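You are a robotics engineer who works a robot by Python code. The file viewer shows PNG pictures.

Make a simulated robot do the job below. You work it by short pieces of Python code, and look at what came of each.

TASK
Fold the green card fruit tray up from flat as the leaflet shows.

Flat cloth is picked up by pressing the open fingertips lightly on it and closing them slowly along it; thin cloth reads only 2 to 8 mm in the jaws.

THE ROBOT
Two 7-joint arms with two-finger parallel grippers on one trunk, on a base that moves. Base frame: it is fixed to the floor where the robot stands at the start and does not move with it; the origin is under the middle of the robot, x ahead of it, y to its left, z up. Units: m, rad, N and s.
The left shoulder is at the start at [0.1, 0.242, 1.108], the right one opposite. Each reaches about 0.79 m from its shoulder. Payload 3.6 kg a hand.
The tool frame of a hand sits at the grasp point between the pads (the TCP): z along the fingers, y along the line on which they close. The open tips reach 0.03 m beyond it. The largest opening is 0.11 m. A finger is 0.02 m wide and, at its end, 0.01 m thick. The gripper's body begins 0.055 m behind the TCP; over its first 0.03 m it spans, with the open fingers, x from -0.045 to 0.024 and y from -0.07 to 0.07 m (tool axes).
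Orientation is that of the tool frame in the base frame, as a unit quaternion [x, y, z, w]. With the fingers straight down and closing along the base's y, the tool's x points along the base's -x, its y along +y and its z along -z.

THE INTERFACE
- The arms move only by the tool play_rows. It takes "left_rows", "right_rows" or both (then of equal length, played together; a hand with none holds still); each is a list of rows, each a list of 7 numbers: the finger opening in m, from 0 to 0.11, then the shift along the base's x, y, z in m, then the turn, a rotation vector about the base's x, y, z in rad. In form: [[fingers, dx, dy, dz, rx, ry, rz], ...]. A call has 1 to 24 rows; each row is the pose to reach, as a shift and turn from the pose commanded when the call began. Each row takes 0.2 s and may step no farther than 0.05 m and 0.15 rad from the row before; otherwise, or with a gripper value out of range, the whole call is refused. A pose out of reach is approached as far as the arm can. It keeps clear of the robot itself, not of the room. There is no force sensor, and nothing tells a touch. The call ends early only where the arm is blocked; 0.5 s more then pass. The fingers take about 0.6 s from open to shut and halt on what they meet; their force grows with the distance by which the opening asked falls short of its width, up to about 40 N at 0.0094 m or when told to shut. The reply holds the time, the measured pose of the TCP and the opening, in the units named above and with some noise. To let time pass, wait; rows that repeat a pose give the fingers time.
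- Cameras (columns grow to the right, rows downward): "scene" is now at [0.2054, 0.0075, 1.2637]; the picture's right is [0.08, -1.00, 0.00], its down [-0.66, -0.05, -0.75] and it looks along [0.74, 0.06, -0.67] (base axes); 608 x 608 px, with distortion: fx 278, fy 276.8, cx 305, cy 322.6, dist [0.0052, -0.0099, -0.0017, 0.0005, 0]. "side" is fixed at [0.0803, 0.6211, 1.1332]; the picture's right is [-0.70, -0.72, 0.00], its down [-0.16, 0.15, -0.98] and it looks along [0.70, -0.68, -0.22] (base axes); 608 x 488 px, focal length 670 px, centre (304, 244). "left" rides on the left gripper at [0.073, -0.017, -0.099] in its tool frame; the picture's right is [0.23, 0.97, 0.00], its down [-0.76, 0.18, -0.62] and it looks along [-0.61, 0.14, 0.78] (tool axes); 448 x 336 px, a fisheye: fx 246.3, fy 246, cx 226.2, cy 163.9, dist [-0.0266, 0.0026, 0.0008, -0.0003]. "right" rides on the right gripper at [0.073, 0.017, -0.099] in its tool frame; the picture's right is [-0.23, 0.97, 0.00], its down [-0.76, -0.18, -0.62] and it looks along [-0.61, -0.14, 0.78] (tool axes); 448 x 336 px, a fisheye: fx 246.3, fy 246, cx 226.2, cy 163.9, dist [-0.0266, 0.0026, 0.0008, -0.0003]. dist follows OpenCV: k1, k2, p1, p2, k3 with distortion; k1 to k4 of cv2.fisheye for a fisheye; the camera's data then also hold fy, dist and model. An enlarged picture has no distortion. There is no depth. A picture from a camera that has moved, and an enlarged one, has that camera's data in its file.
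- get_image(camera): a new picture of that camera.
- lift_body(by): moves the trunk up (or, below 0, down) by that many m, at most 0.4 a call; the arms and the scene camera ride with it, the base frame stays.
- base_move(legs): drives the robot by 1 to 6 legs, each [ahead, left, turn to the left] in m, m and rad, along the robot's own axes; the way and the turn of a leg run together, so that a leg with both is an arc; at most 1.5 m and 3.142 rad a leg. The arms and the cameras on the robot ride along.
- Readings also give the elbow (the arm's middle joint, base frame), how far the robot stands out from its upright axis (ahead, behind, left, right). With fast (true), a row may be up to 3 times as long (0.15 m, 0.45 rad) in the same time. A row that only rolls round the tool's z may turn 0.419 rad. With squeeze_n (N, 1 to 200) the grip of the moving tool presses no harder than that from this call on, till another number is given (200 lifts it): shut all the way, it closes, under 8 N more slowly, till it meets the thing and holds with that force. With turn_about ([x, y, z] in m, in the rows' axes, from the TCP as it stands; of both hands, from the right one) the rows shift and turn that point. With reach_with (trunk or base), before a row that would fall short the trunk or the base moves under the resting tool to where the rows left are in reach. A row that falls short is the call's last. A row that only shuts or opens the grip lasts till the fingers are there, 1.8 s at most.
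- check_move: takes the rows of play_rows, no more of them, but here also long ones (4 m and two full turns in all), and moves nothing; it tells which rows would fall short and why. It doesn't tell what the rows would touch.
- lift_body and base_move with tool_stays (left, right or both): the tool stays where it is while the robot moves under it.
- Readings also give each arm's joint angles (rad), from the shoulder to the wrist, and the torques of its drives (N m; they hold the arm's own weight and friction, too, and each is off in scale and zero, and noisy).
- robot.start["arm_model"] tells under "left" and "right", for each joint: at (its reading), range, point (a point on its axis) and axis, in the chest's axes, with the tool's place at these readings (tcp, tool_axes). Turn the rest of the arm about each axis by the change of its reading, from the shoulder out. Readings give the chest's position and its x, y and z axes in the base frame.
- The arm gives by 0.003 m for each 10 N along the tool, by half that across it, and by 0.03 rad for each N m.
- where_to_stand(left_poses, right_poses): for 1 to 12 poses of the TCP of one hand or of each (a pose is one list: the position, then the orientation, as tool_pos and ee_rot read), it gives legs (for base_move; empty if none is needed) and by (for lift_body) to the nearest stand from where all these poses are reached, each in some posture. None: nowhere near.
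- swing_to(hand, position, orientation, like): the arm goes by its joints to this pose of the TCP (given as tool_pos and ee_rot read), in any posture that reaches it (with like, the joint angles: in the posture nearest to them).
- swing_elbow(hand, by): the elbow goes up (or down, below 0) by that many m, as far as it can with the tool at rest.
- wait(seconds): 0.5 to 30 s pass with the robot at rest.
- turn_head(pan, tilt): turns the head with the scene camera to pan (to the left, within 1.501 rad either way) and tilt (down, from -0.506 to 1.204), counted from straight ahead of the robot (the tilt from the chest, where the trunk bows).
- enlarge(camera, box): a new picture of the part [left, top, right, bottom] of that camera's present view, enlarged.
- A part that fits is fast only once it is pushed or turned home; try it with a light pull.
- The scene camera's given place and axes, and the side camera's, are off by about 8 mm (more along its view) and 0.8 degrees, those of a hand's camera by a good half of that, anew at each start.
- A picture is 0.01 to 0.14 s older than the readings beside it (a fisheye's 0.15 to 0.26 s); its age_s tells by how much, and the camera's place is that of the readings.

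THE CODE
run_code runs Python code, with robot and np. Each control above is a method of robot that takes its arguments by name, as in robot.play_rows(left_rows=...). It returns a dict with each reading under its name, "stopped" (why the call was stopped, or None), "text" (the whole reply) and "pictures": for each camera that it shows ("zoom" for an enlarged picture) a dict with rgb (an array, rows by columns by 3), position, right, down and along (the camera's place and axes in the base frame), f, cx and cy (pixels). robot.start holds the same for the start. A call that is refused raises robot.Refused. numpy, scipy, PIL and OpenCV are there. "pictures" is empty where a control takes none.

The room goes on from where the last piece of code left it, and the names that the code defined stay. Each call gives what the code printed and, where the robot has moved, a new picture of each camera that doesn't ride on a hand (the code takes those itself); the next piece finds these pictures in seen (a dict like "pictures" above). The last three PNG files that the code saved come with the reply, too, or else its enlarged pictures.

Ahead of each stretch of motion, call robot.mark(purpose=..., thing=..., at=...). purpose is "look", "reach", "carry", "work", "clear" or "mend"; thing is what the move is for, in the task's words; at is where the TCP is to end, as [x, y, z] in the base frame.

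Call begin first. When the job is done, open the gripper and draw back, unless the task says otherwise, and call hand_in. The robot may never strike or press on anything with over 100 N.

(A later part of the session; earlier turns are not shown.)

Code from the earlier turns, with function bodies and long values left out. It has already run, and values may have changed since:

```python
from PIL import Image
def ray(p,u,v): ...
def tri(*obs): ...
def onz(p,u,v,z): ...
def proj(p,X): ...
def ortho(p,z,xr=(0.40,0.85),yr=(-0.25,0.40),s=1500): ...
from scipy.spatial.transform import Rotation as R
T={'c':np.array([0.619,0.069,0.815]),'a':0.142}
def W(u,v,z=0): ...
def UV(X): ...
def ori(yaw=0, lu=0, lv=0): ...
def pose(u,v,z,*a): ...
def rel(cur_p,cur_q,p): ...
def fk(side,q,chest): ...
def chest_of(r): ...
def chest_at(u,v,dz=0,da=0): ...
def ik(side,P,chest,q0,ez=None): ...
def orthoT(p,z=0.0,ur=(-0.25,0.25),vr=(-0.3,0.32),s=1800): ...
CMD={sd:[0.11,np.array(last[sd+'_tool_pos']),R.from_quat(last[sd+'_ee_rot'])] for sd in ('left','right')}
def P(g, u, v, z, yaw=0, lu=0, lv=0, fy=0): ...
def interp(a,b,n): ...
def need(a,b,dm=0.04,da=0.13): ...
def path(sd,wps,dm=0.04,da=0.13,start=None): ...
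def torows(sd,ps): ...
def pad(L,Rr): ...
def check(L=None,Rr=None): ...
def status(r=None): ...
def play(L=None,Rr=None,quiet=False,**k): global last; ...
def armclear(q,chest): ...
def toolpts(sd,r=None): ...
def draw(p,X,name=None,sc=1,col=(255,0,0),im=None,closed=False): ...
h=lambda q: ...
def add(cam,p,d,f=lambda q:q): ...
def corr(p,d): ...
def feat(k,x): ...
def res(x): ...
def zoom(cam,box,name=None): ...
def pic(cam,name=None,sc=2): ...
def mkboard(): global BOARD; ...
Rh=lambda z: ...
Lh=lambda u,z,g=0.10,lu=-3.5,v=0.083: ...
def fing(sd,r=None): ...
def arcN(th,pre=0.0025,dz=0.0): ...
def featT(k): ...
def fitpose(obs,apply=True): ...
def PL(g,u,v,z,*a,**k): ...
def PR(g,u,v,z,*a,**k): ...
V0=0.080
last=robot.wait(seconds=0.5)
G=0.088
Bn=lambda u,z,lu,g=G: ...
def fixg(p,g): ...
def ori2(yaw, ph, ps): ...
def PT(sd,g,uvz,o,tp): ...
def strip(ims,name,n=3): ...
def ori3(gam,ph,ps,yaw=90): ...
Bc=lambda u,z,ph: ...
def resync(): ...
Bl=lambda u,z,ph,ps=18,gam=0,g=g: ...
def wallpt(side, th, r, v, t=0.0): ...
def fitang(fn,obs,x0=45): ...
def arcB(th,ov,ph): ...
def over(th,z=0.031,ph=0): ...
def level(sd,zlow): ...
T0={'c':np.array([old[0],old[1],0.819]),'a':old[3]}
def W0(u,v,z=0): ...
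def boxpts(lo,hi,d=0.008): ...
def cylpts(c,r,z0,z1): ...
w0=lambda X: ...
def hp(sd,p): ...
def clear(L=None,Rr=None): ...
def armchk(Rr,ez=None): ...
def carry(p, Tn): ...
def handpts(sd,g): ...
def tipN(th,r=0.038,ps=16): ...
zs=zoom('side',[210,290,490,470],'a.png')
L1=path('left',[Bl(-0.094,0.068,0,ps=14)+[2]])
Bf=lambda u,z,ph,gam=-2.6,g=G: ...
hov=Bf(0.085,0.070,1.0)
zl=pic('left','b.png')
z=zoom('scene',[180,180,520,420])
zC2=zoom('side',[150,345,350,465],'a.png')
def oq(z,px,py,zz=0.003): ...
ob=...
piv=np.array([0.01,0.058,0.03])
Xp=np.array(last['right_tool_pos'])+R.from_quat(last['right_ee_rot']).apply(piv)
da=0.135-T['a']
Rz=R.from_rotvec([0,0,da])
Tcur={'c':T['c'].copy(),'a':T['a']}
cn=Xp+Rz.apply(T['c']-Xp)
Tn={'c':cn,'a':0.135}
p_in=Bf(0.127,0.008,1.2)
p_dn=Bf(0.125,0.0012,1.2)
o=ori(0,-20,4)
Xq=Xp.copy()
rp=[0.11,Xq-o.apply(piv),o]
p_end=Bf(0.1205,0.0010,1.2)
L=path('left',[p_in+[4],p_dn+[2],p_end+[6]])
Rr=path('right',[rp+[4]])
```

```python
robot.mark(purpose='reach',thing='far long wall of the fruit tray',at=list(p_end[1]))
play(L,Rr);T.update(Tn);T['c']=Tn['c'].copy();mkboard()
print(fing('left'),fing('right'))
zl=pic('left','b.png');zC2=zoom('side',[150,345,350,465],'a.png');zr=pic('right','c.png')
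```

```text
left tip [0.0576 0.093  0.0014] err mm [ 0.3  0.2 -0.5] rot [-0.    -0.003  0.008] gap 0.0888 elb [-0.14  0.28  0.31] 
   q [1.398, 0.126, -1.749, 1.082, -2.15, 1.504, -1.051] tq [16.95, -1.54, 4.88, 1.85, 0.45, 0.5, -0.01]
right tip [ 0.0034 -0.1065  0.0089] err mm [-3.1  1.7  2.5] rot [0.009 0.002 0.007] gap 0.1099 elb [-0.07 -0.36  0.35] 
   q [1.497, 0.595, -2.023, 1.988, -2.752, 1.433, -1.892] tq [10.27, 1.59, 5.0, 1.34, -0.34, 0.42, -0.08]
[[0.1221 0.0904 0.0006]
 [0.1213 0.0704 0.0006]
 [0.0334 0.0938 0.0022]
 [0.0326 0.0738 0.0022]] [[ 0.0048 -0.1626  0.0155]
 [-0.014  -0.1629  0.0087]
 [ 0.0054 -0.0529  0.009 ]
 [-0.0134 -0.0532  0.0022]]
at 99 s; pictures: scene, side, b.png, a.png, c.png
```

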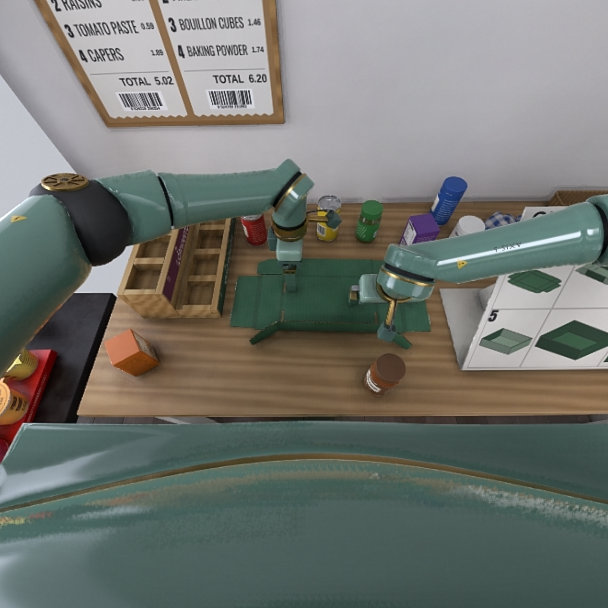

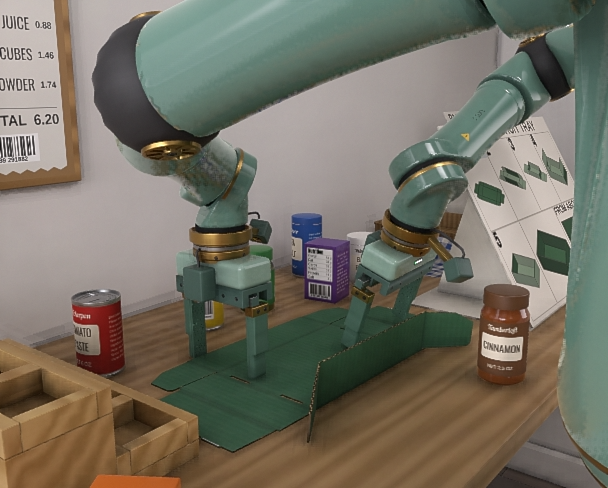

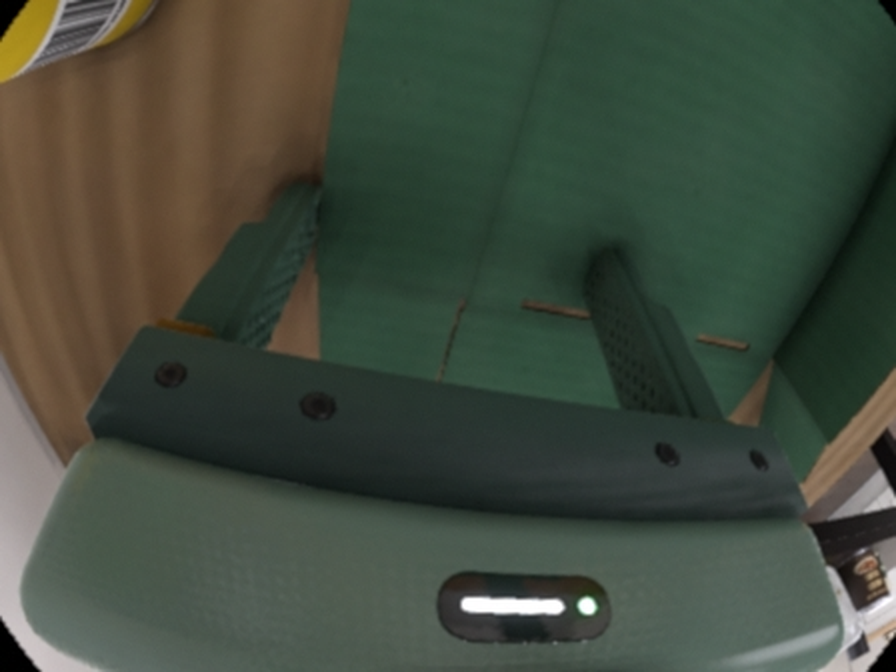

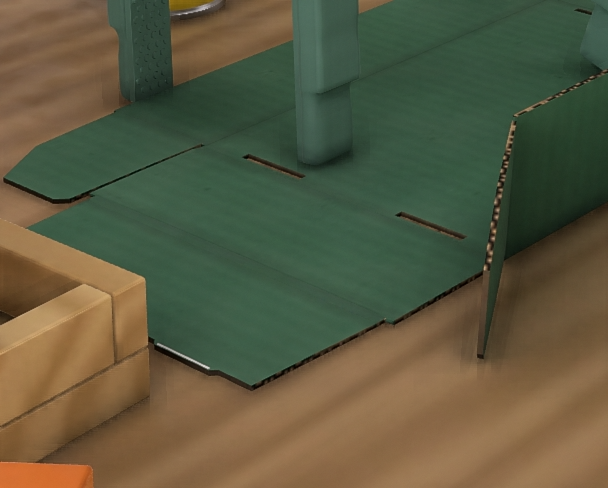

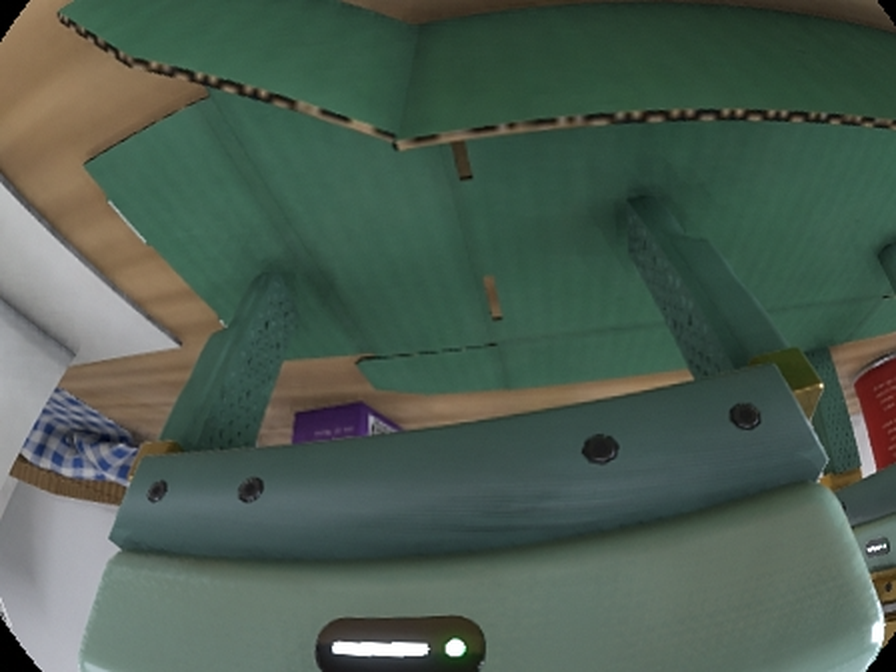

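```python
fitpose([(zC2,dict(sLn=(431,225),sLf=(274,166),nLf=(204,145),cLn=(252,385),wLf=(114,111))),(zr,dict(sRf=h((492,298)),nRf=h((497,344)),cRn=h((85,163)))),(zl,dict(sLn=h((723,343)),nLf=h((463,302))))])
print(fing('left'),T)
zoom('left',[100,50,220,170],'a.png')
```

```text
shift [-0.0028  0.0011  0.    ] turn deg -2.076162212565316 res mm [-0.7 -0.1 -0.2 -0.3 -0.4 -0.8 -1.4 -0.6  1.  -1.1  2.2  1.5  1.1  1.5
 -1.5  0.1  3.2  0.4  1.1 -0.7]
[[0.1216 0.0938 0.0006]
 [0.1215 0.0738 0.0006]
 [0.0328 0.0939 0.0022]
 [0.0327 0.0739 0.0022]] {'c': array([0.6108, 0.0828, 0.819 ]), 'a': np.float64(0.09876413358524486)}
at 99 s; pictures: a.png
```

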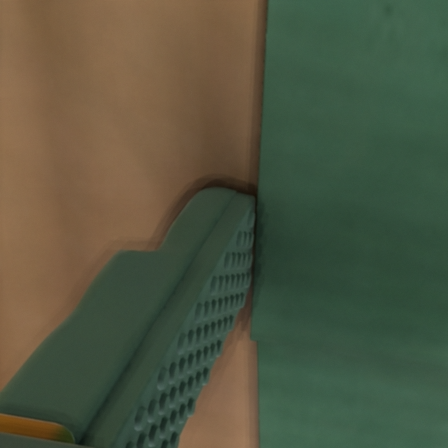

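```python
V0=0.083
Bf=lambda u,z,ph,gam=-2.9,g=G:PT('left',g,[u,V0-0.009,z],ori3(gam,ph,0),[0.009,-g/2,0.03])
robot.mark(purpose='work',thing='far long wall of the fruit tray',at=list(Bf(0.09,0.04,-25)[1]))
play([Bf(0.1205,0.0010,1.8,gam=-1.5),Bf(0.1197,0.0010,1.8)]+path('left',[Bf(0.1200,-0.0035,-0.1)+[2]],start=Bf(0.1197,0.0010,1.8)),squeeze_n=8)
print(fing('left'))
zoom('left',[100,50,220,170],'b.png')
play([fixg(CMD['left'],0.083)],quiet=True,squeeze_n=8)
g0=last['left_finger_gap'];print(g0,fing('left'))
if g0>0.0865:
    cA=UV(CMD['left'][1]+CMD['left'][2].apply([-0.009,g0/2,0.03]));uA,vA=-cA[0],cA[1];uC=uA-g0+0.05;print(cA)
    def pinchF(th,ps,gc,press=0.0052,bias=0.0,dph=1.0):
        t=np.radians(th);E=np.array([uC-0.05*np.cos(t),0.0011+0.05*np.sin(t)]);ph=0;hh=0.018*np.sin(np.radians(ps))
        for _ in range(6):
            dep=max(0,0.006*np.sin(ph)+0.004*(1-np.cos(ph)));A=np.array([uA+0.002*ph,0.0027+dep]);g=np.sqrt(np.sum((E-A)**2)-hh**2)
            ph=np.arctan2(E[1]-A[1],A[0]-E[0])-np.arctan2(hh,g)
        return PT('left',gc,[-(A[0]+bias),vA,A[1]-press],ori3(-2.9,-np.degrees(ph)-dph,ps),[-0.009,g/2,0.03]),g,np.degrees(ph)
    L=[pinchF(t,ps,0.083)[0] for t,ps in [(0.8,2),(2.2,6),(3.9,10),(5.5,14),(6.8,17)]];clear(L)
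    play(L)
    print(last['left_finger_gap'],pinchF(6.8,17,0)[1]);print(fing('left'))
zoom('side',[140,330,260,420],'a.png');zoom('left',[100,50,220,170],'c.png')
```

```text
left tip [0.0777 0.087  0.0027] err mm [1.7 1.8 6.3] rot [-0.002  0.017  0.008] gap 0.0884 elb [-0.1   0.29  0.32] 
   q [1.4, 0.131, -1.754, 1.087, -2.147, 1.496, -1.087] tq [10.42, -3.09, 1.92, 2.47, 0.41, 0.06, -0.19]
right tip [ 0.0023 -0.1089  0.0089] err mm [-3.   2.1  2.5] rot [0.009 0.002 0.007] gap 0.1098 elb [-0.1  -0.35  0.35] 
   q [1.496, 0.593, -2.023, 1.986, -2.754, 1.435, -1.89] tq [10.23, 1.77, 4.66, 1.53, -0.23, 0.48, -0.15]
[[0.1222 0.0952 0.002 ]
 [0.1214 0.0752 0.002 ]
 [0.0339 0.0989 0.0034]
 [0.0331 0.0789 0.0034]]
0.0879 [[0.1217 0.0952 0.002 ]
 [0.1209 0.0753 0.002 ]
 [0.0339 0.099  0.0035]
 [0.0331 0.079  0.0034]]
[ 0.0331  0.0964 -0.0037]
clear: {'r-jar': (0.018, 4), 'l-red': (0.025, 4)}
left tip [0.0772 0.0874 0.0059] err mm [1.1 1.7 5.5] rot [0.002 0.011 0.007] gap 0.087 elb [-0.11  0.35  0.29] 
   q [1.302, 0.311, -1.587, 1.204, -2.016, 1.311, -1.168] tq [11.79, -2.37, 2.59, 2.45, 0.29, 0.24, -0.1]
right tip [ 0.0022 -0.109   0.0089] err mm [-3.1  2.   2.5] rot [0.007 0.002 0.005] gap 0.1098 elb [-0.1  -0.35  0.35] 
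   q [1.497, 0.593, -2.023, 1.986, -2.754, 1.435, -1.89] tq [10.05, 1.16, 4.74, 1.13, -0.24, 0.47, -0.14]
0.087 0.08747512342981119
[[0.1211 0.095  0.0028]
 [0.1203 0.0759 0.0086]
 [0.0342 0.0988 0.0032]
 [0.0334 0.0797 0.0089]]
at 107 s; pictures: scene, side, b.png, a.png, c.png
```

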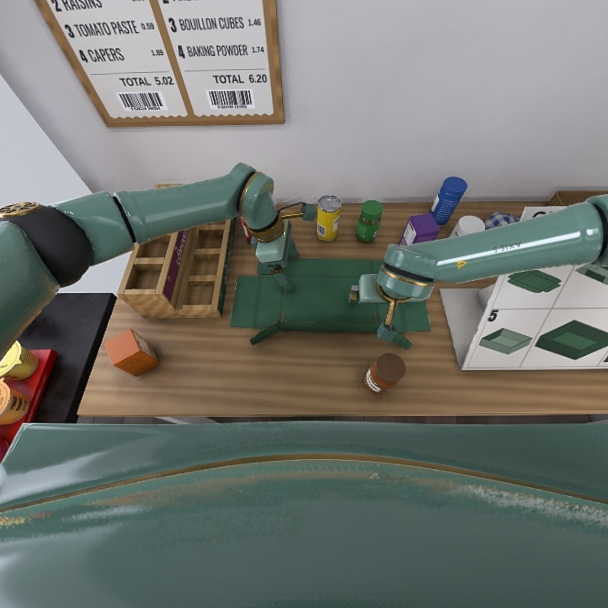

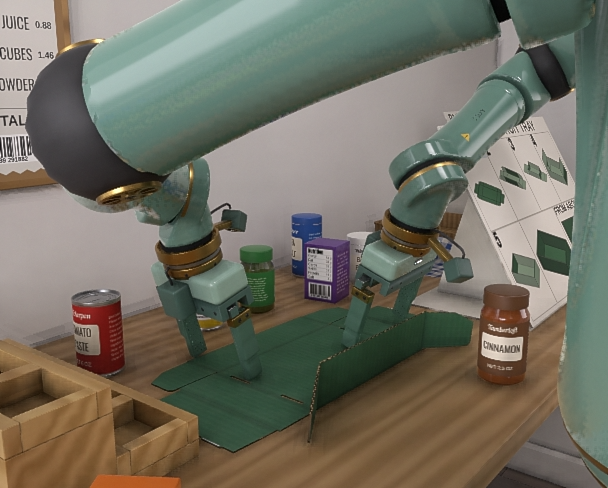

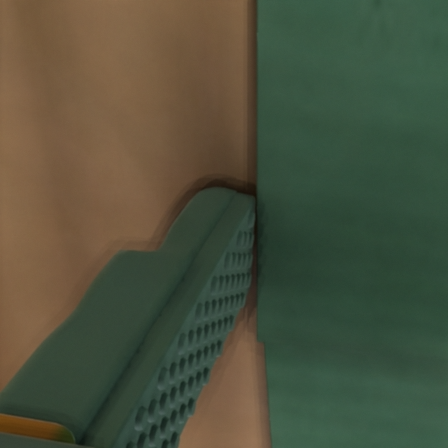

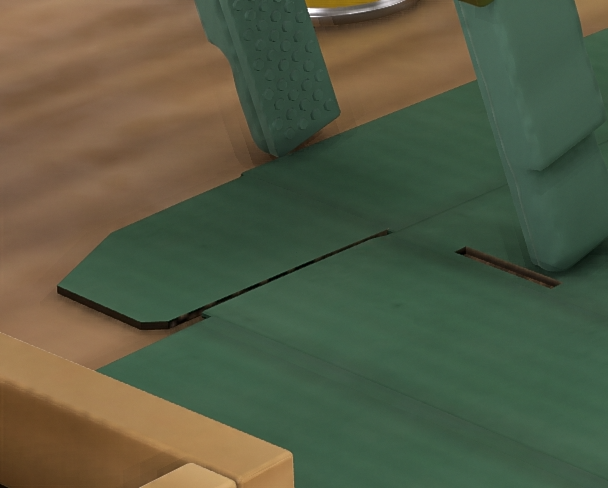

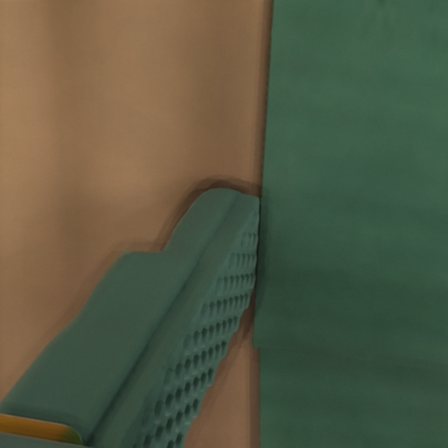

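```python
robot.mark(purpose='mend',thing='far long wall of the fruit tray',at=list(Bf(0.119,0.0,0)[1]))
up=list(CMD['left']);up[1]=up[1]+[0,0,0.008];up[0]=G
play(path('left',[up+[1],Bf(0.1235,0.003,2.0,gam=-3.2)+[3],Bf(0.1225,0.0010,2.0,gam=-3.2)+[1],Bf(0.1175,0.0008,2.0,gam=-3.2)+[3],Bf(0.1172,-0.0032,0.1,gam=-3.2)+[2]]),squeeze_n=8)
print(fing('left'))
play([fixg(CMD['left'],0.083)],quiet=True,squeeze_n=8)
g0=last['left_finger_gap'];print(g0,fing('left'))
zoom('left',[130,70,190,130],'b.png');zoom('side',[170,335,230,380],'a.png')
```

```text
left tip [0.0765 0.0871 0.0025] err mm [3.  1.7 5.6] rot [-0.003  0.01   0.008] gap 0.0902 elb [-0.1   0.3   0.32] 
   q [1.407, 0.14, -1.765, 1.112, -2.14, 1.485, -1.072] tq [10.32, -2.74, 2.47, 2.13, 0.79, 0.56, -0.15]
right tip [ 0.0024 -0.109   0.0089] err mm [-2.9  2.   2.5] rot [0.009 0.002 0.005] gap 0.1098 elb [-0.1  -0.35  0.35] 
   q [1.497, 0.595, -2.023, 1.986, -2.754, 1.435, -1.89] tq [10.25, 1.6, 4.55, 1.4, -0.2, 0.49, -0.15]
[[0.122  0.095  0.002 ]
 [0.121  0.075  0.002 ]
 [0.0319 0.0993 0.003 ]
 [0.031  0.0793 0.003 ]]
0.0902 [[0.1218 0.095  0.0019]
 [0.1209 0.0751 0.0019]
 [0.0317 0.0992 0.0029]
 [0.0308 0.0792 0.0029]]
at 117 s; pictures: scene, side, b.png, a.png
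```

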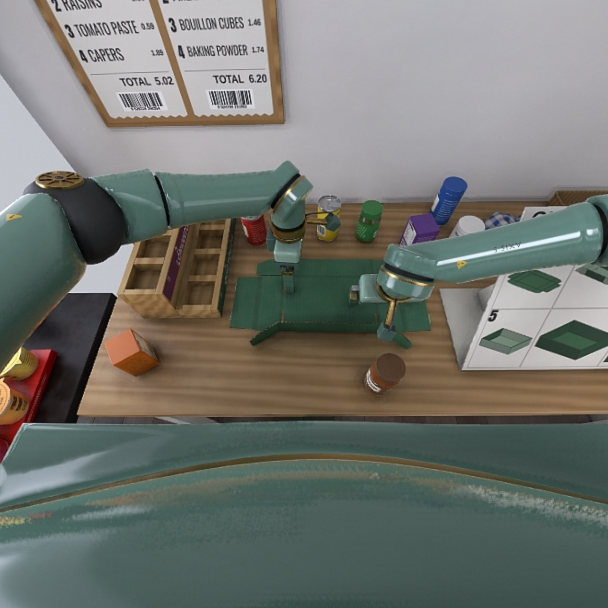

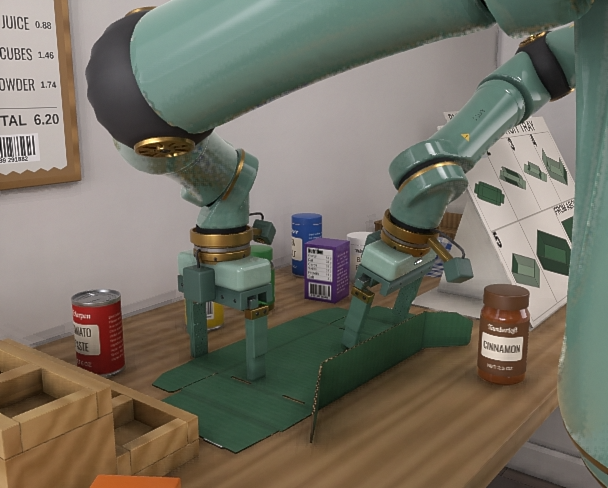

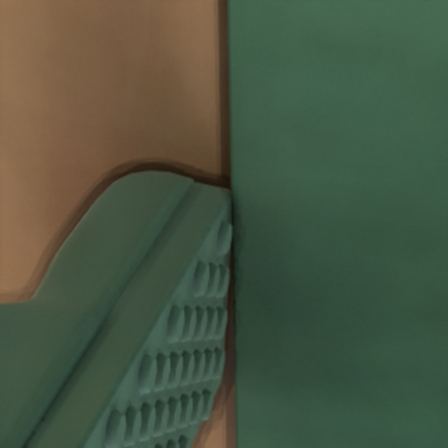

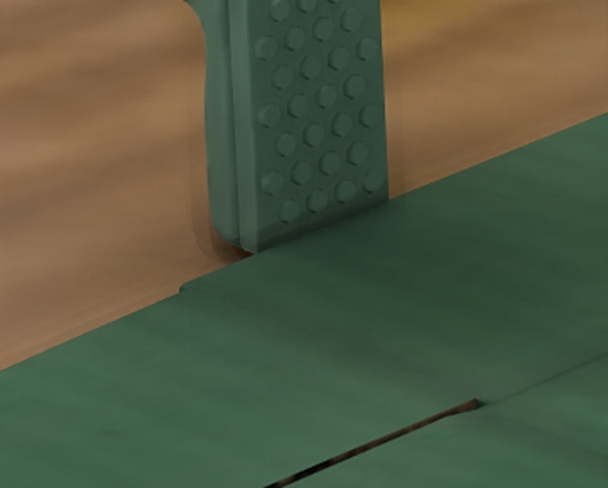

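```python
robot.mark(purpose='work',thing='far long wall of the fruit tray',at=list(Bf(0.09,0.04,-25)[1]))
cA=UV(CMD['left'][1]+CMD['left'][2].apply([-0.009,g0/2,0.03]));uA,vA=-cA[0],cA[1];uC=uA-g0+0.05;print(cA)
def pinchF(th,ps,gc,press=0.0052,bias=0.0,dph=0.5):
    t=np.radians(th);E=np.array([uC-0.05*np.cos(t),0.0011+0.05*np.sin(t)]);ph=0;hh=0.018*np.sin(np.radians(ps))
    for _ in range(6):
        dep=max(0,0.006*np.sin(ph)+0.004*(1-np.cos(ph)));A=np.array([uA+0.002*ph,0.0027+dep]);g=np.sqrt(np.sum((E-A)**2)-hh**2)
        ph=np.arctan2(E[1]-A[1],A[0]-E[0])-np.arctan2(hh,g)
    return PT('left',gc,[-(A[0]+bias),vA,A[1]-press],ori3(-3.2,-np.degrees(ph)-dph,ps),[-0.009,g/2,0.03]),g,np.degrees(ph)
play([pinchF(t,ps,0.083)[0] for t,ps in [(0.8,2),(2.2,6),(3.9,10),(5.5,14),(6.8,17)]])
print(last['left_finger_gap'],pinchF(6.8,17,0)[1]);print(fing('left'))
zoom('side',[140,330,260,420],'a.png');zoom('left',[130,70,190,130],'c.png')
```

```text
[ 0.0292  0.0969 -0.003 ]
left tip [0.0749 0.0862 0.0051] err mm [1.5 0.3 5.1] rot [-0.002  0.011  0.007] gap 0.0868 elb [-0.11  0.35  0.3 ] 
   q [1.307, 0.312, -1.595, 1.203, -1.997, 1.307, -1.175] tq [10.55, -0.9, 2.49, 2.67, 0.49, 0.86, -0.17]
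right tip [ 0.0024 -0.1091  0.0089] err mm [-3.   1.9  2.5] rot [0.009 0.002 0.005] gap 0.1098 elb [-0.1  -0.35  0.35] 
   q [1.497, 0.595, -2.023, 1.986, -2.754, 1.435, -1.89] tq [10.59, 1.14, 4.61, 1.16, -0.22, 0.59, -0.15]
0.0868 0.08977699796612319
[[0.1187 0.0936 0.0016]
 [0.1178 0.0745 0.0075]
 [0.032  0.0978 0.0028]
 [0.0311 0.0787 0.0086]]
at 119 s; pictures: scene, side, a.png, c.png
```

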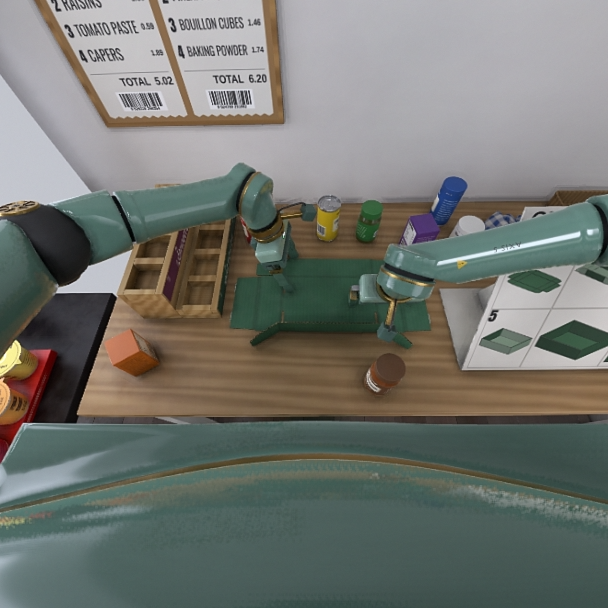

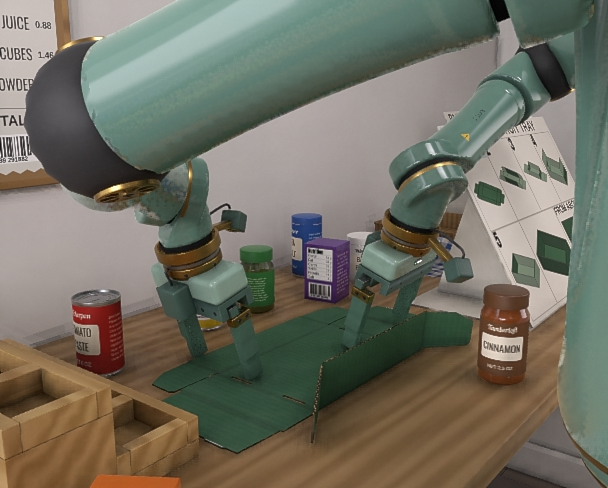

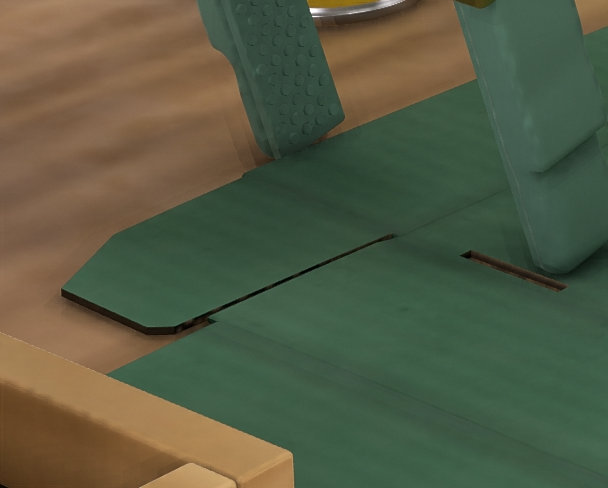

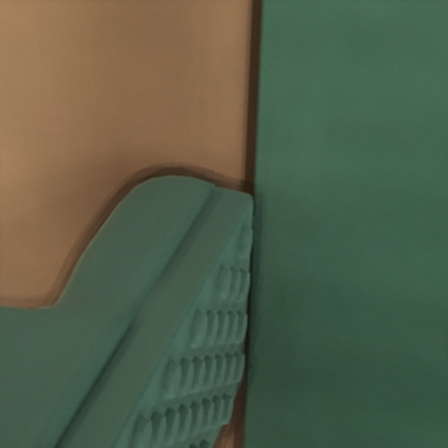

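```python
zC2=zoom('side',[140,345,340,465],'a.png');zr2=pic('right','c.png');zD2=zoom('side',[270,290,430,390],'b.png')
for k in ['sLn','sLf','nLf','cLn','wLf']:print(k,np.round(proj(zC2,W(*featT(k)))[0]))
for k in ['sRf','nRf','wRf','cRf']:print(k,np.round(proj(zD2,W(*featT(k)))[0]))
```

```text
sLn [459. 226.]
sLf [304. 166.]
nLf [234. 144.]
cLn [278. 385.]
wLf [147. 109.]
sRf [302. 208.]
nRf [230. 185.]
wRf [121. 156.]
cRf [415. 116.]
at 119 s; pictures: a.png, c.png, b.png
```

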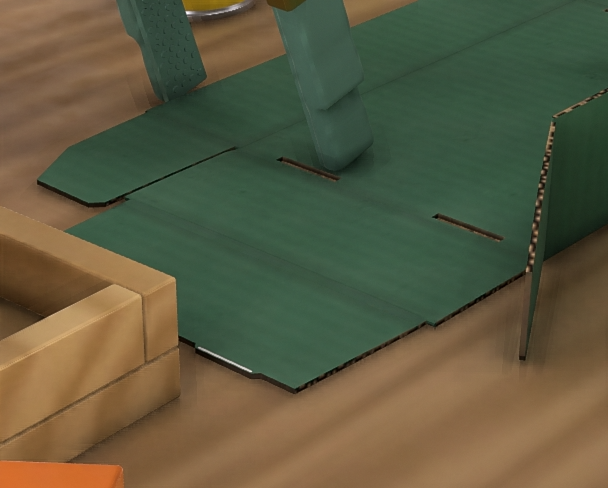

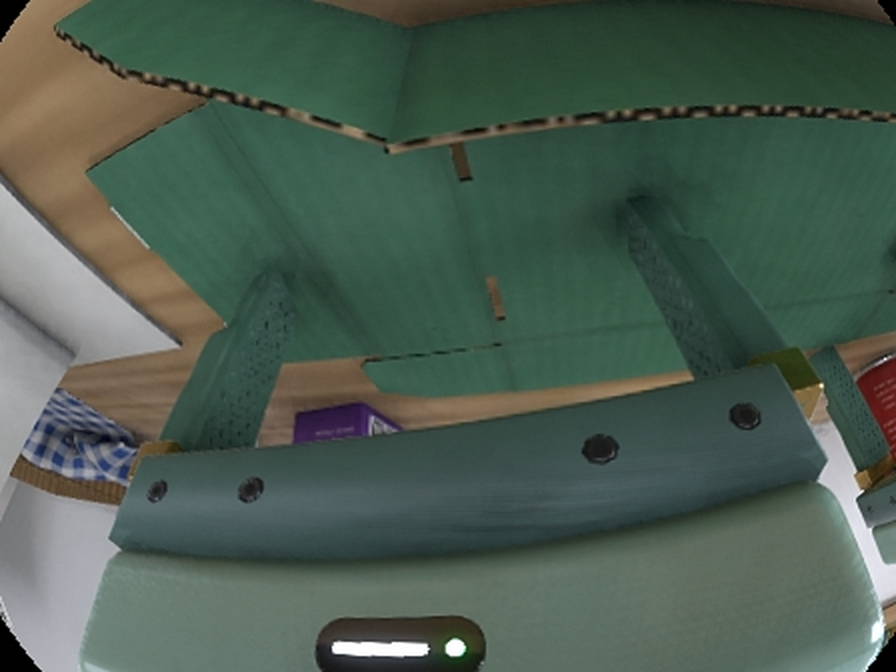

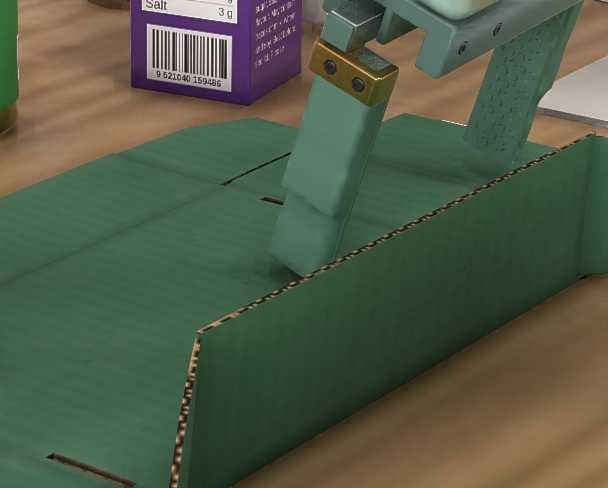

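```python
fitpose([(zC2,dict(sLn=(468,227),sLf=(309,169),nLf=(238,148),cLn=(297,389),wLf=(147,112))),(zD2,dict(nRf=(223,184),wRf=(111,154),cRf=(405,113)))])
print(fing('left'))
robot.mark(purpose='mend',thing='far long wall of the fruit tray',at=list(Bf(0.119,0.0,0)[1]))
up=list(CMD['left']);up[1]=up[1]+[0,0,0.008];up[0]=G+0.002
G=0.090
Bf=lambda u,z,ph,gam=-2.7:PT('left',G,[u,V0-0.009,z],ori3(gam,ph,0),[0.009,-G/2,0.03])
play(path('left',[up+[1],Bf(0.1235,0.004,1.5)+[3],Bf(0.1215,0.0012,1.5)+[1],Bf(0.1195,0.0006,1.5)+[2],Bf(0.1205,-0.0055,0.9)+[2]]),squeeze_n=200)
print(fing('left'))
zoom('left',[130,70,190,130],'b.png');zoom('side',[170,335,230,380],'a.png')
```

```text
shift [-0.001  0.     0.   ] turn deg 1.4165272425874302 res mm [ 0.4 -0.1 -0.1 -0.2 -0.5 -0.4 -0.  -0.3  0.   0.3  0.1 -0.1  0.7  0.7
 -0.6  0.3]
[[0.122  0.0906 0.0016]
 [0.1206 0.0715 0.0075]
 [0.0354 0.097  0.0028]
 [0.0341 0.0779 0.0086]]
left tip [0.077  0.0854 0.0015] err mm [1.1 0.1 6.3] rot [0.005 0.003 0.007] gap 0.0899 elb [-0.09  0.3   0.32] 
   q [1.408, 0.138, -1.773, 1.107, -2.131, 1.485, -1.044] tq [10.0, -1.33, 1.63, 1.55, 0.32, -0.02, -0.03]
right tip [ 0.0006 -0.1092  0.009 ] err mm [-3.1  2.1  2.6] rot [ 0.005 -0.     0.004] gap 0.1098 elb [-0.11 -0.35  0.35] 
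   q [1.496, 0.593, -2.025, 1.984, -2.756, 1.435, -1.89] tq [10.29, 1.39, 4.74, 1.95, -0.09, 0.42, -0.16]
[[0.1223 0.0936 0.0007]
 [0.1215 0.0736 0.0006]
 [0.0325 0.0972 0.0024]
 [0.0317 0.0772 0.0023]]
at 121 s; pictures: scene, side, b.png, a.png
```

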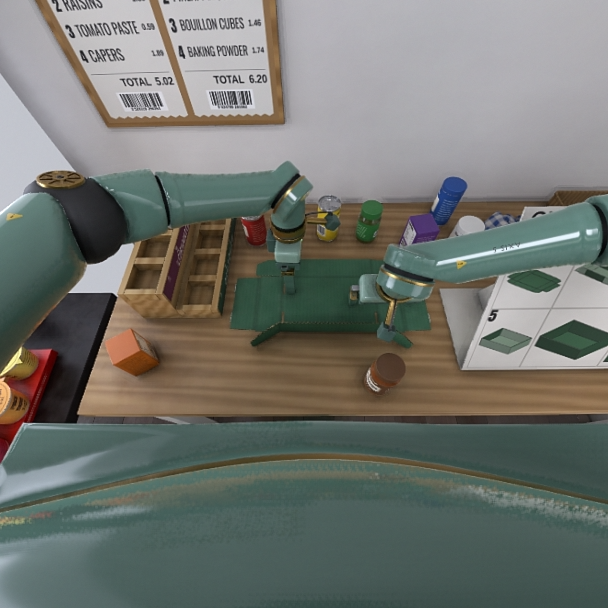

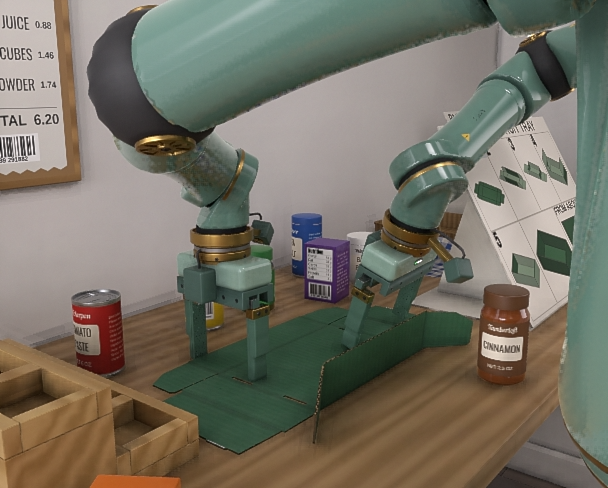

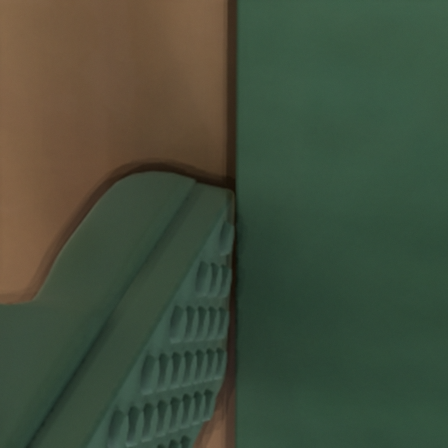

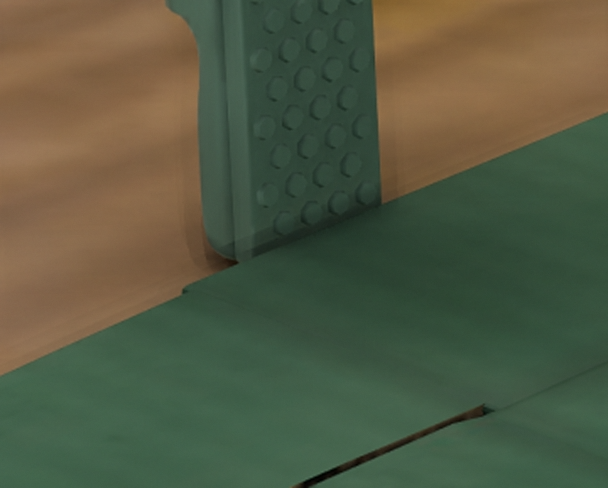

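```python
robot.mark(purpose='work',thing='far long wall of the fruit tray',at=list(Bf(0.09,0.04,-25)[1]))
play([fixg(Bf(0.1195,-0.0055,0.9),0.084)],quiet=True,squeeze_n=11)
g0=last['left_finger_gap'];print(g0,fing('left'))
zoom('left',[130,70,190,130],'b.png');zoom('side',[170,335,230,380],'a.png')
```

```text
0.089 [[0.1219 0.0936 0.0007]
 [0.1211 0.0736 0.0006]
 [0.033  0.0971 0.0024]
 [0.0322 0.0772 0.0023]]
at 122 s; pictures: scene, side, b.png, a.png
```

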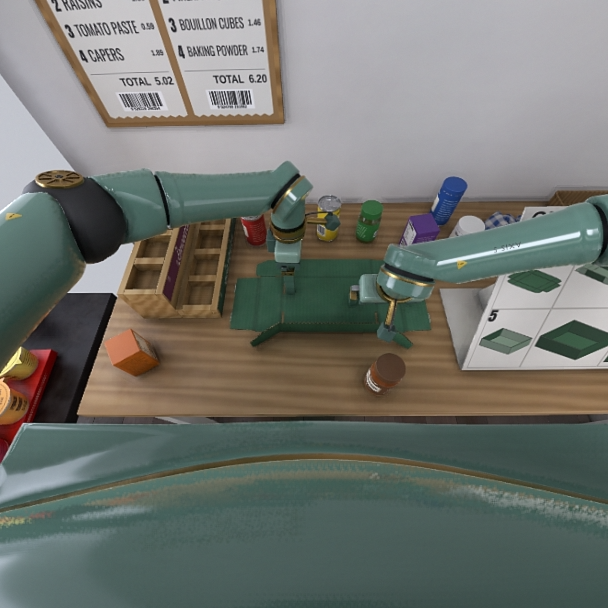

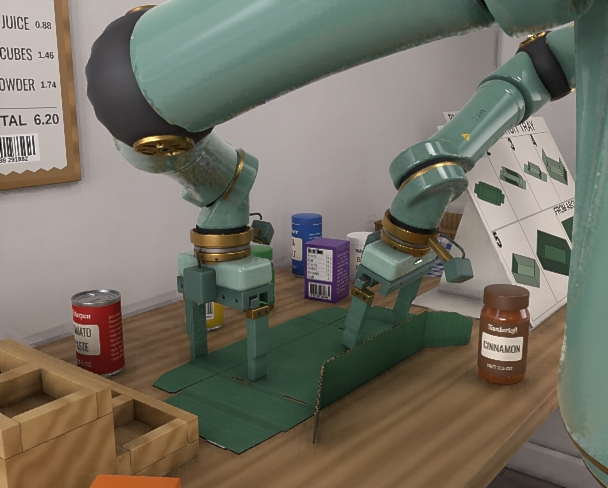

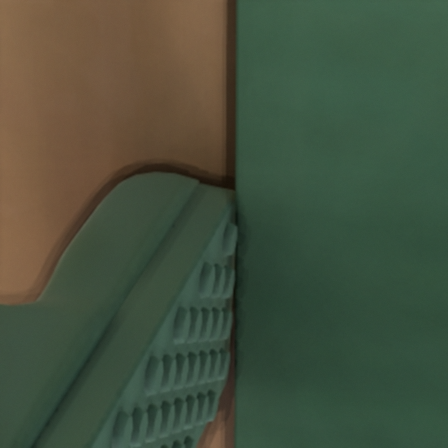

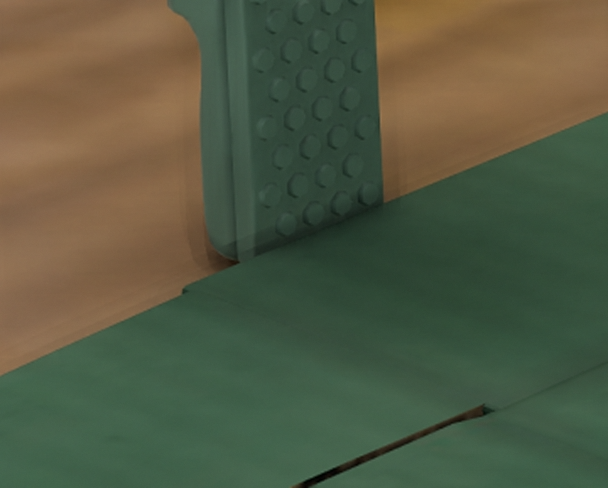

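```python
cA=UV(CMD['left'][1]+CMD['left'][2].apply([-0.009,g0/2,0.03]));uA,vA=-cA[0],cA[1];uC=uA-g0+0.05;print(cA)
def pinchF(th,ps,gc,press=0.0062,bias=0.0,dph=0.5):
    t=np.radians(th);E=np.array([uC-0.05*np.cos(t),0.0011+0.05*np.sin(t)]);ph=0;hh=0.018*np.sin(np.radians(ps))
    for _ in range(6):
        dep=max(0,0.006*np.sin(ph)+0.004*(1-np.cos(ph)));A=np.array([uA+0.002*ph,0.0027+dep]);g=np.sqrt(np.sum((E-A)**2)-hh**2)
        ph=np.arctan2(E[1]-A[1],A[0]-E[0])-np.arctan2(hh,g)
    return PT('left',gc,[-(A[0]+bias),vA,A[1]-press],ori3(-2.7,-np.degrees(ph)-dph,ps),[-0.009,g/2,0.03]),g,np.degrees(ph)
play([pinchF(t,ps,0.084,dph=d,bias=0.0003)[0] for t,ps,d in [(0.8,2,0.3),(2.4,6.5,0.6),(4.6,12,0.8),(7.0,17.5,0.9)]])
print(last['left_finger_gap'],pinchF(7,17.5,0)[1]);print(fing('left'))
zoom('side',[140,330,260,420],'a.png');zoom('left',[130,70,190,130],'c.png')
```

```text
[ 0.031   0.0962 -0.0041]
left tip [0.0772 0.086  0.0053] err mm [2.9 0.5 5.8] rot [-0.004  0.011  0.006] gap 0.0865 elb [-0.11  0.36  0.3 ] 
   q [1.304, 0.332, -1.599, 1.237, -2.0, 1.281, -1.119] tq [10.86, -1.2, 2.07, 2.13, -0.04, 0.36, -0.09]
right tip [ 0.0009 -0.109   0.0089] err mm [-2.8  2.2  2.5] rot [ 0.007 -0.     0.005] gap 0.11 elb [-0.11 -0.35  0.35] 
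   q [1.497, 0.593, -2.023, 1.986, -2.754, 1.435, -1.89] tq [9.69, 0.65, 4.28, 1.17, -0.21, 0.59, -0.13]
0.0865 0.08855515295117619
[[0.1207 0.0937 0.002 ]
 [0.12   0.0747 0.0081]
 [0.0343 0.0973 0.0025]
 [0.0336 0.0782 0.0086]]
at 123 s; pictures: scene, side, a.png, c.png
```

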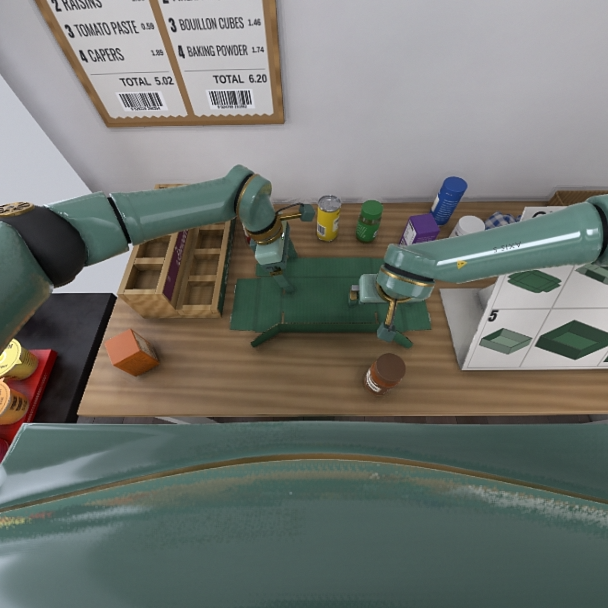

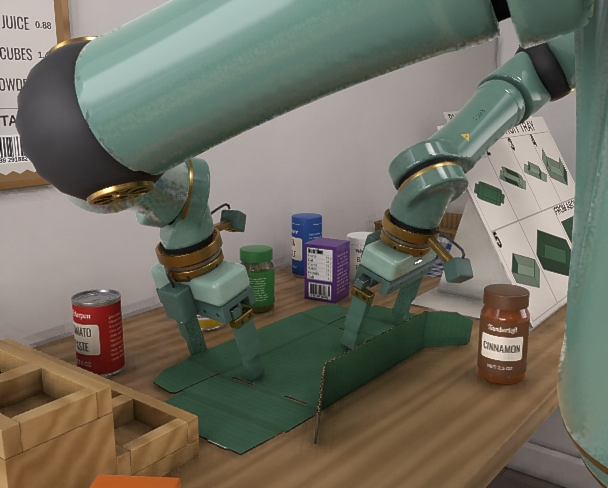

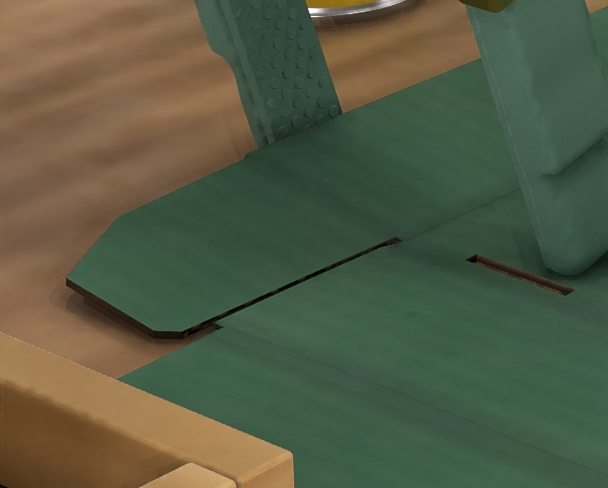

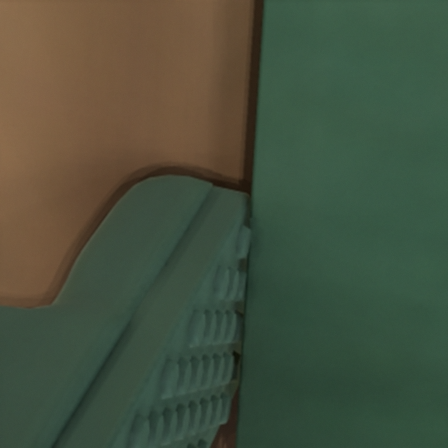

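```python
g1=last['left_finger_gap'];d=(0.08855-g1);uA-=d/2;uC=uA-(g0-d)+0.05
seq=[(11,0.080),(17,0.080),(25,0.080),(33,0.076),(42,0.073),(51,0.069),(60,0.065)]
print([round(pinchF(t,18,0)[1],4) for t,_ in seq])
L=[pinchF(t,18,gc,press=0.007,dph=1.2,bias=0.0006)[0] for t,gc in seq]
clear(L);check(L);play(L,squeeze_n=12)
print(fing('left'))
zs=zoom('side',[130,290,370,470],'a.png');zl=pic('left','b.png')
```

```text
[np.float64(0.0863), np.float64(0.0857), np.float64(0.0845), np.float64(0.0828), np.float64(0.0803), np.float64(0.0772), np.float64(0.0735)]
clear: {'l-red': (0.028, 0), 'r-jar': (0.018, 6)}
check: every row is in reach
left tip [0.0609 0.0864 0.0245] err mm [-0.1  0.2  5.7] rot [-0.002  0.001  0.004] gap 0.0663 elb [-0.14  0.42  0.28] 
   q [1.203, 0.543, -1.623, 1.778, -2.749, 1.087, -0.536] tq [9.29, 1.15, 2.09, 1.93, 0.83, 0.78, -0.08]
right tip [ 0.0008 -0.1093  0.009 ] err mm [-2.9  1.9  2.6] rot [ 0.007 -0.     0.005] gap 0.11 elb [-0.11 -0.35  0.34] 
   q [1.496, 0.595, -2.023, 1.984, -2.756, 1.433, -1.888] tq [9.89, 0.36, 4.91, 1.51, -0.04, 0.55, -0.19]
[[0.092  0.0946 0.0375]
 [0.0882 0.0757 0.043 ]
 [0.0336 0.097  0.006 ]
 [0.0299 0.0781 0.0115]]
at 125 s; pictures: scene, side, a.png, b.png
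```

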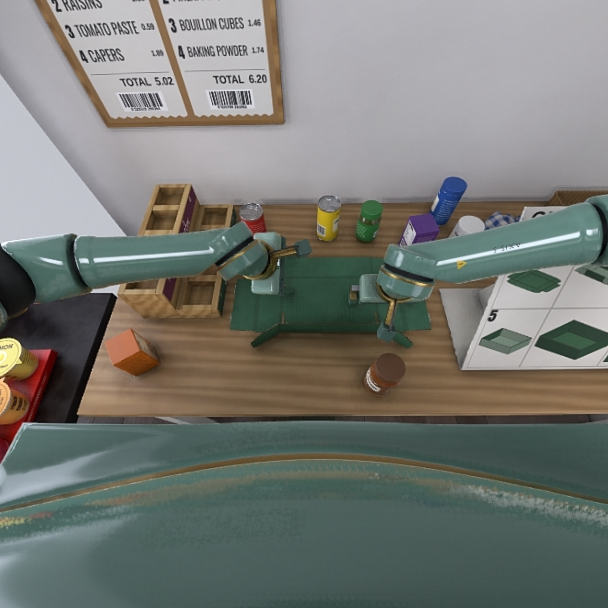

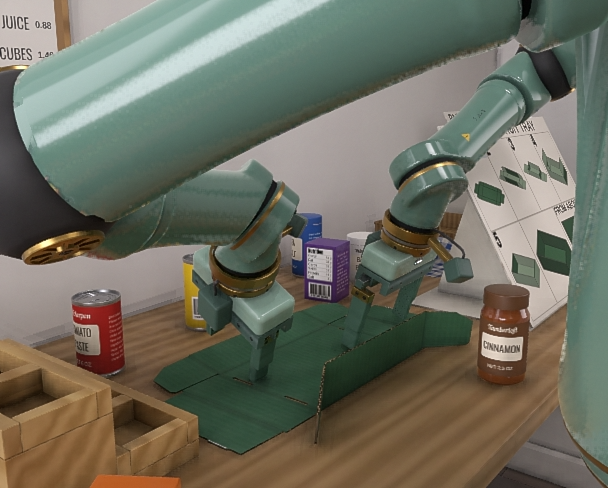

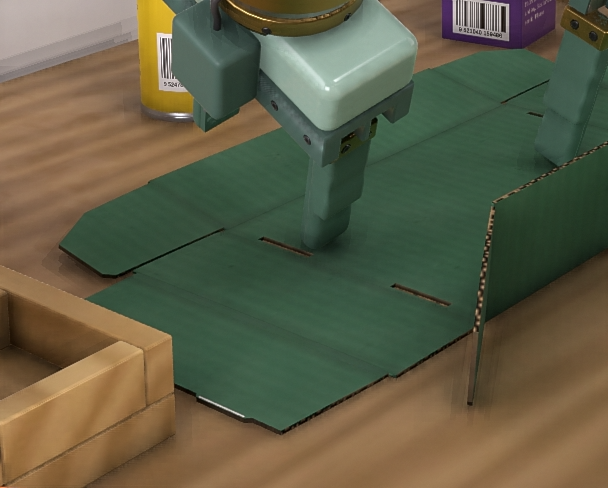

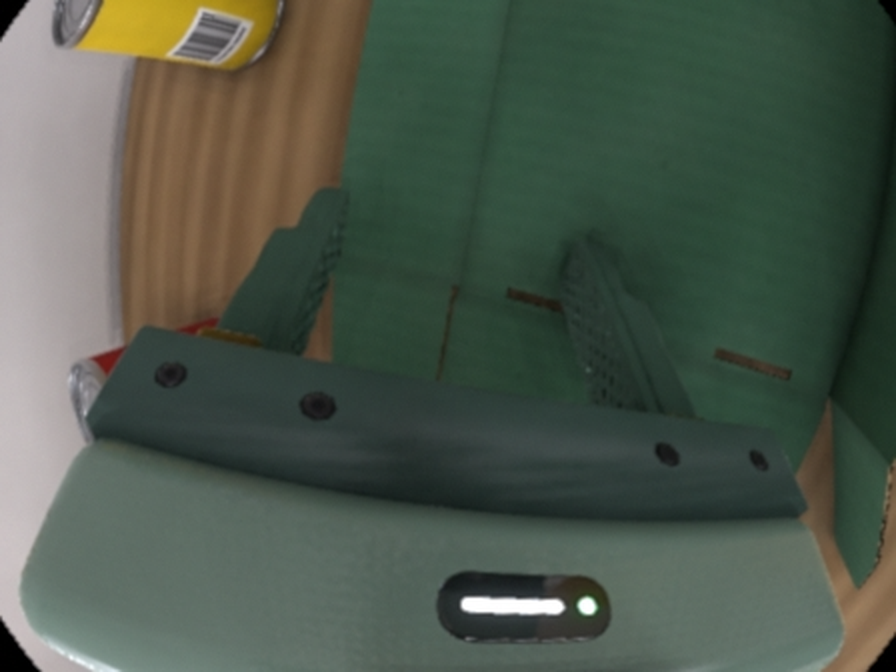

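```python
fitpose([(zs,dict(nLf=(225,229),sLf=(286,246),sLn=(420,295),cLn=(281,430),nRf=(501,102)))])
thF=fitang(lambda th,r,v:wallpt(1,th,r,v),[(zs,(0.05,0.1023),(148,181))],10)
fitang(lambda th,r,v:wallpt(-1,th,r,v),[(zs,(0.05,0.1023),(492,203))],80)
print(fing('left'),fing('right'),T)
```

```text
shift [-0.0008  0.0002  0.    ] turn deg 0.7492467857053431 res mm [-0.4 -0.2 -0.4  0.1  0.3 -0.4  0.2 -0.   0.3  0.5]
angle [11.6763] res [0.3 0. ]
angle [86.6369] res [ 0. -0.]
[[0.094  0.0932 0.0375]
 [0.09   0.0744 0.043 ]
 [0.0357 0.0964 0.006 ]
 [0.0317 0.0776 0.0115]] [[ 0.009  -0.1643  0.0158]
 [-0.0098 -0.1645  0.0089]
 [ 0.01   -0.0545  0.009 ]
 [-0.0088 -0.0547  0.0022]] {'c': array([0.609 , 0.0827, 0.819 ]), 'a': np.float64(0.13656402123313457)}
at 125 s; pictures: none, as the robot has not moved
```

```python
g=0.074;vB=0.088;PS=14
Fl=lambda u,z,ph,gc=g,gg=g:PT('left',gc,[u,vB,z],ori3(0,ph,PS),[-0.009,-gg/2,0.03])
def arcF(th,ov,ph,gc): 
    t=np.radians(th);ue=0.0711+0.05*np.cos(t)+0.0016*np.sin(t);ze=0.0025+0.05*np.sin(t)-0.0016*np.cos(t);p=np.radians(ph)
    return Fl(ue-ov*np.sin(p)-0.0008,ze-ov*np.cos(p),ph,gc)
def hold2(sd,zlow,piv):
    p=np.array(last[sd+'_tool_pos']);o=R.from_quat(last[sd+'_ee_rot']);sv=CMD[sd];CMD[sd]=[sv[0],p,o];r=level(sd,zlow);CMD[sd]=sv;return r
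rp=hold2('right',-0.0055,None)
robot.mark(purpose='mend',thing='far long wall of the fruit tray',at=list(arcF(76,0.019,2,g)[1]))
L=path('left',[Fl(0.104,0.038,-16)+[2],Fl(0.124,0.024,0)+[2],Fl(0.125,0.008,8)+[1],Fl(0.1225,0.0025,8)+[1],Fl(0.1195,0.0022,8)+[1]])
L+=[arcF(t,ov,ph,g-0.006) for t,ov,ph in [(12,0.009,8),(16,0.009,8),(23,0.009,8),(32,0.009,8),(44,0.011,8),(58,0.015,6),(74,0.019,3)]]
Rr=path('right',[rp+[3]]);clear(L,Rr);check(L,Rr)
```

```text
clear: {'r-jar': (0.012, 2), 'l-red': (0.02, 5)}
check: every row is in reach
at 125 s; pictures: scene, side
```

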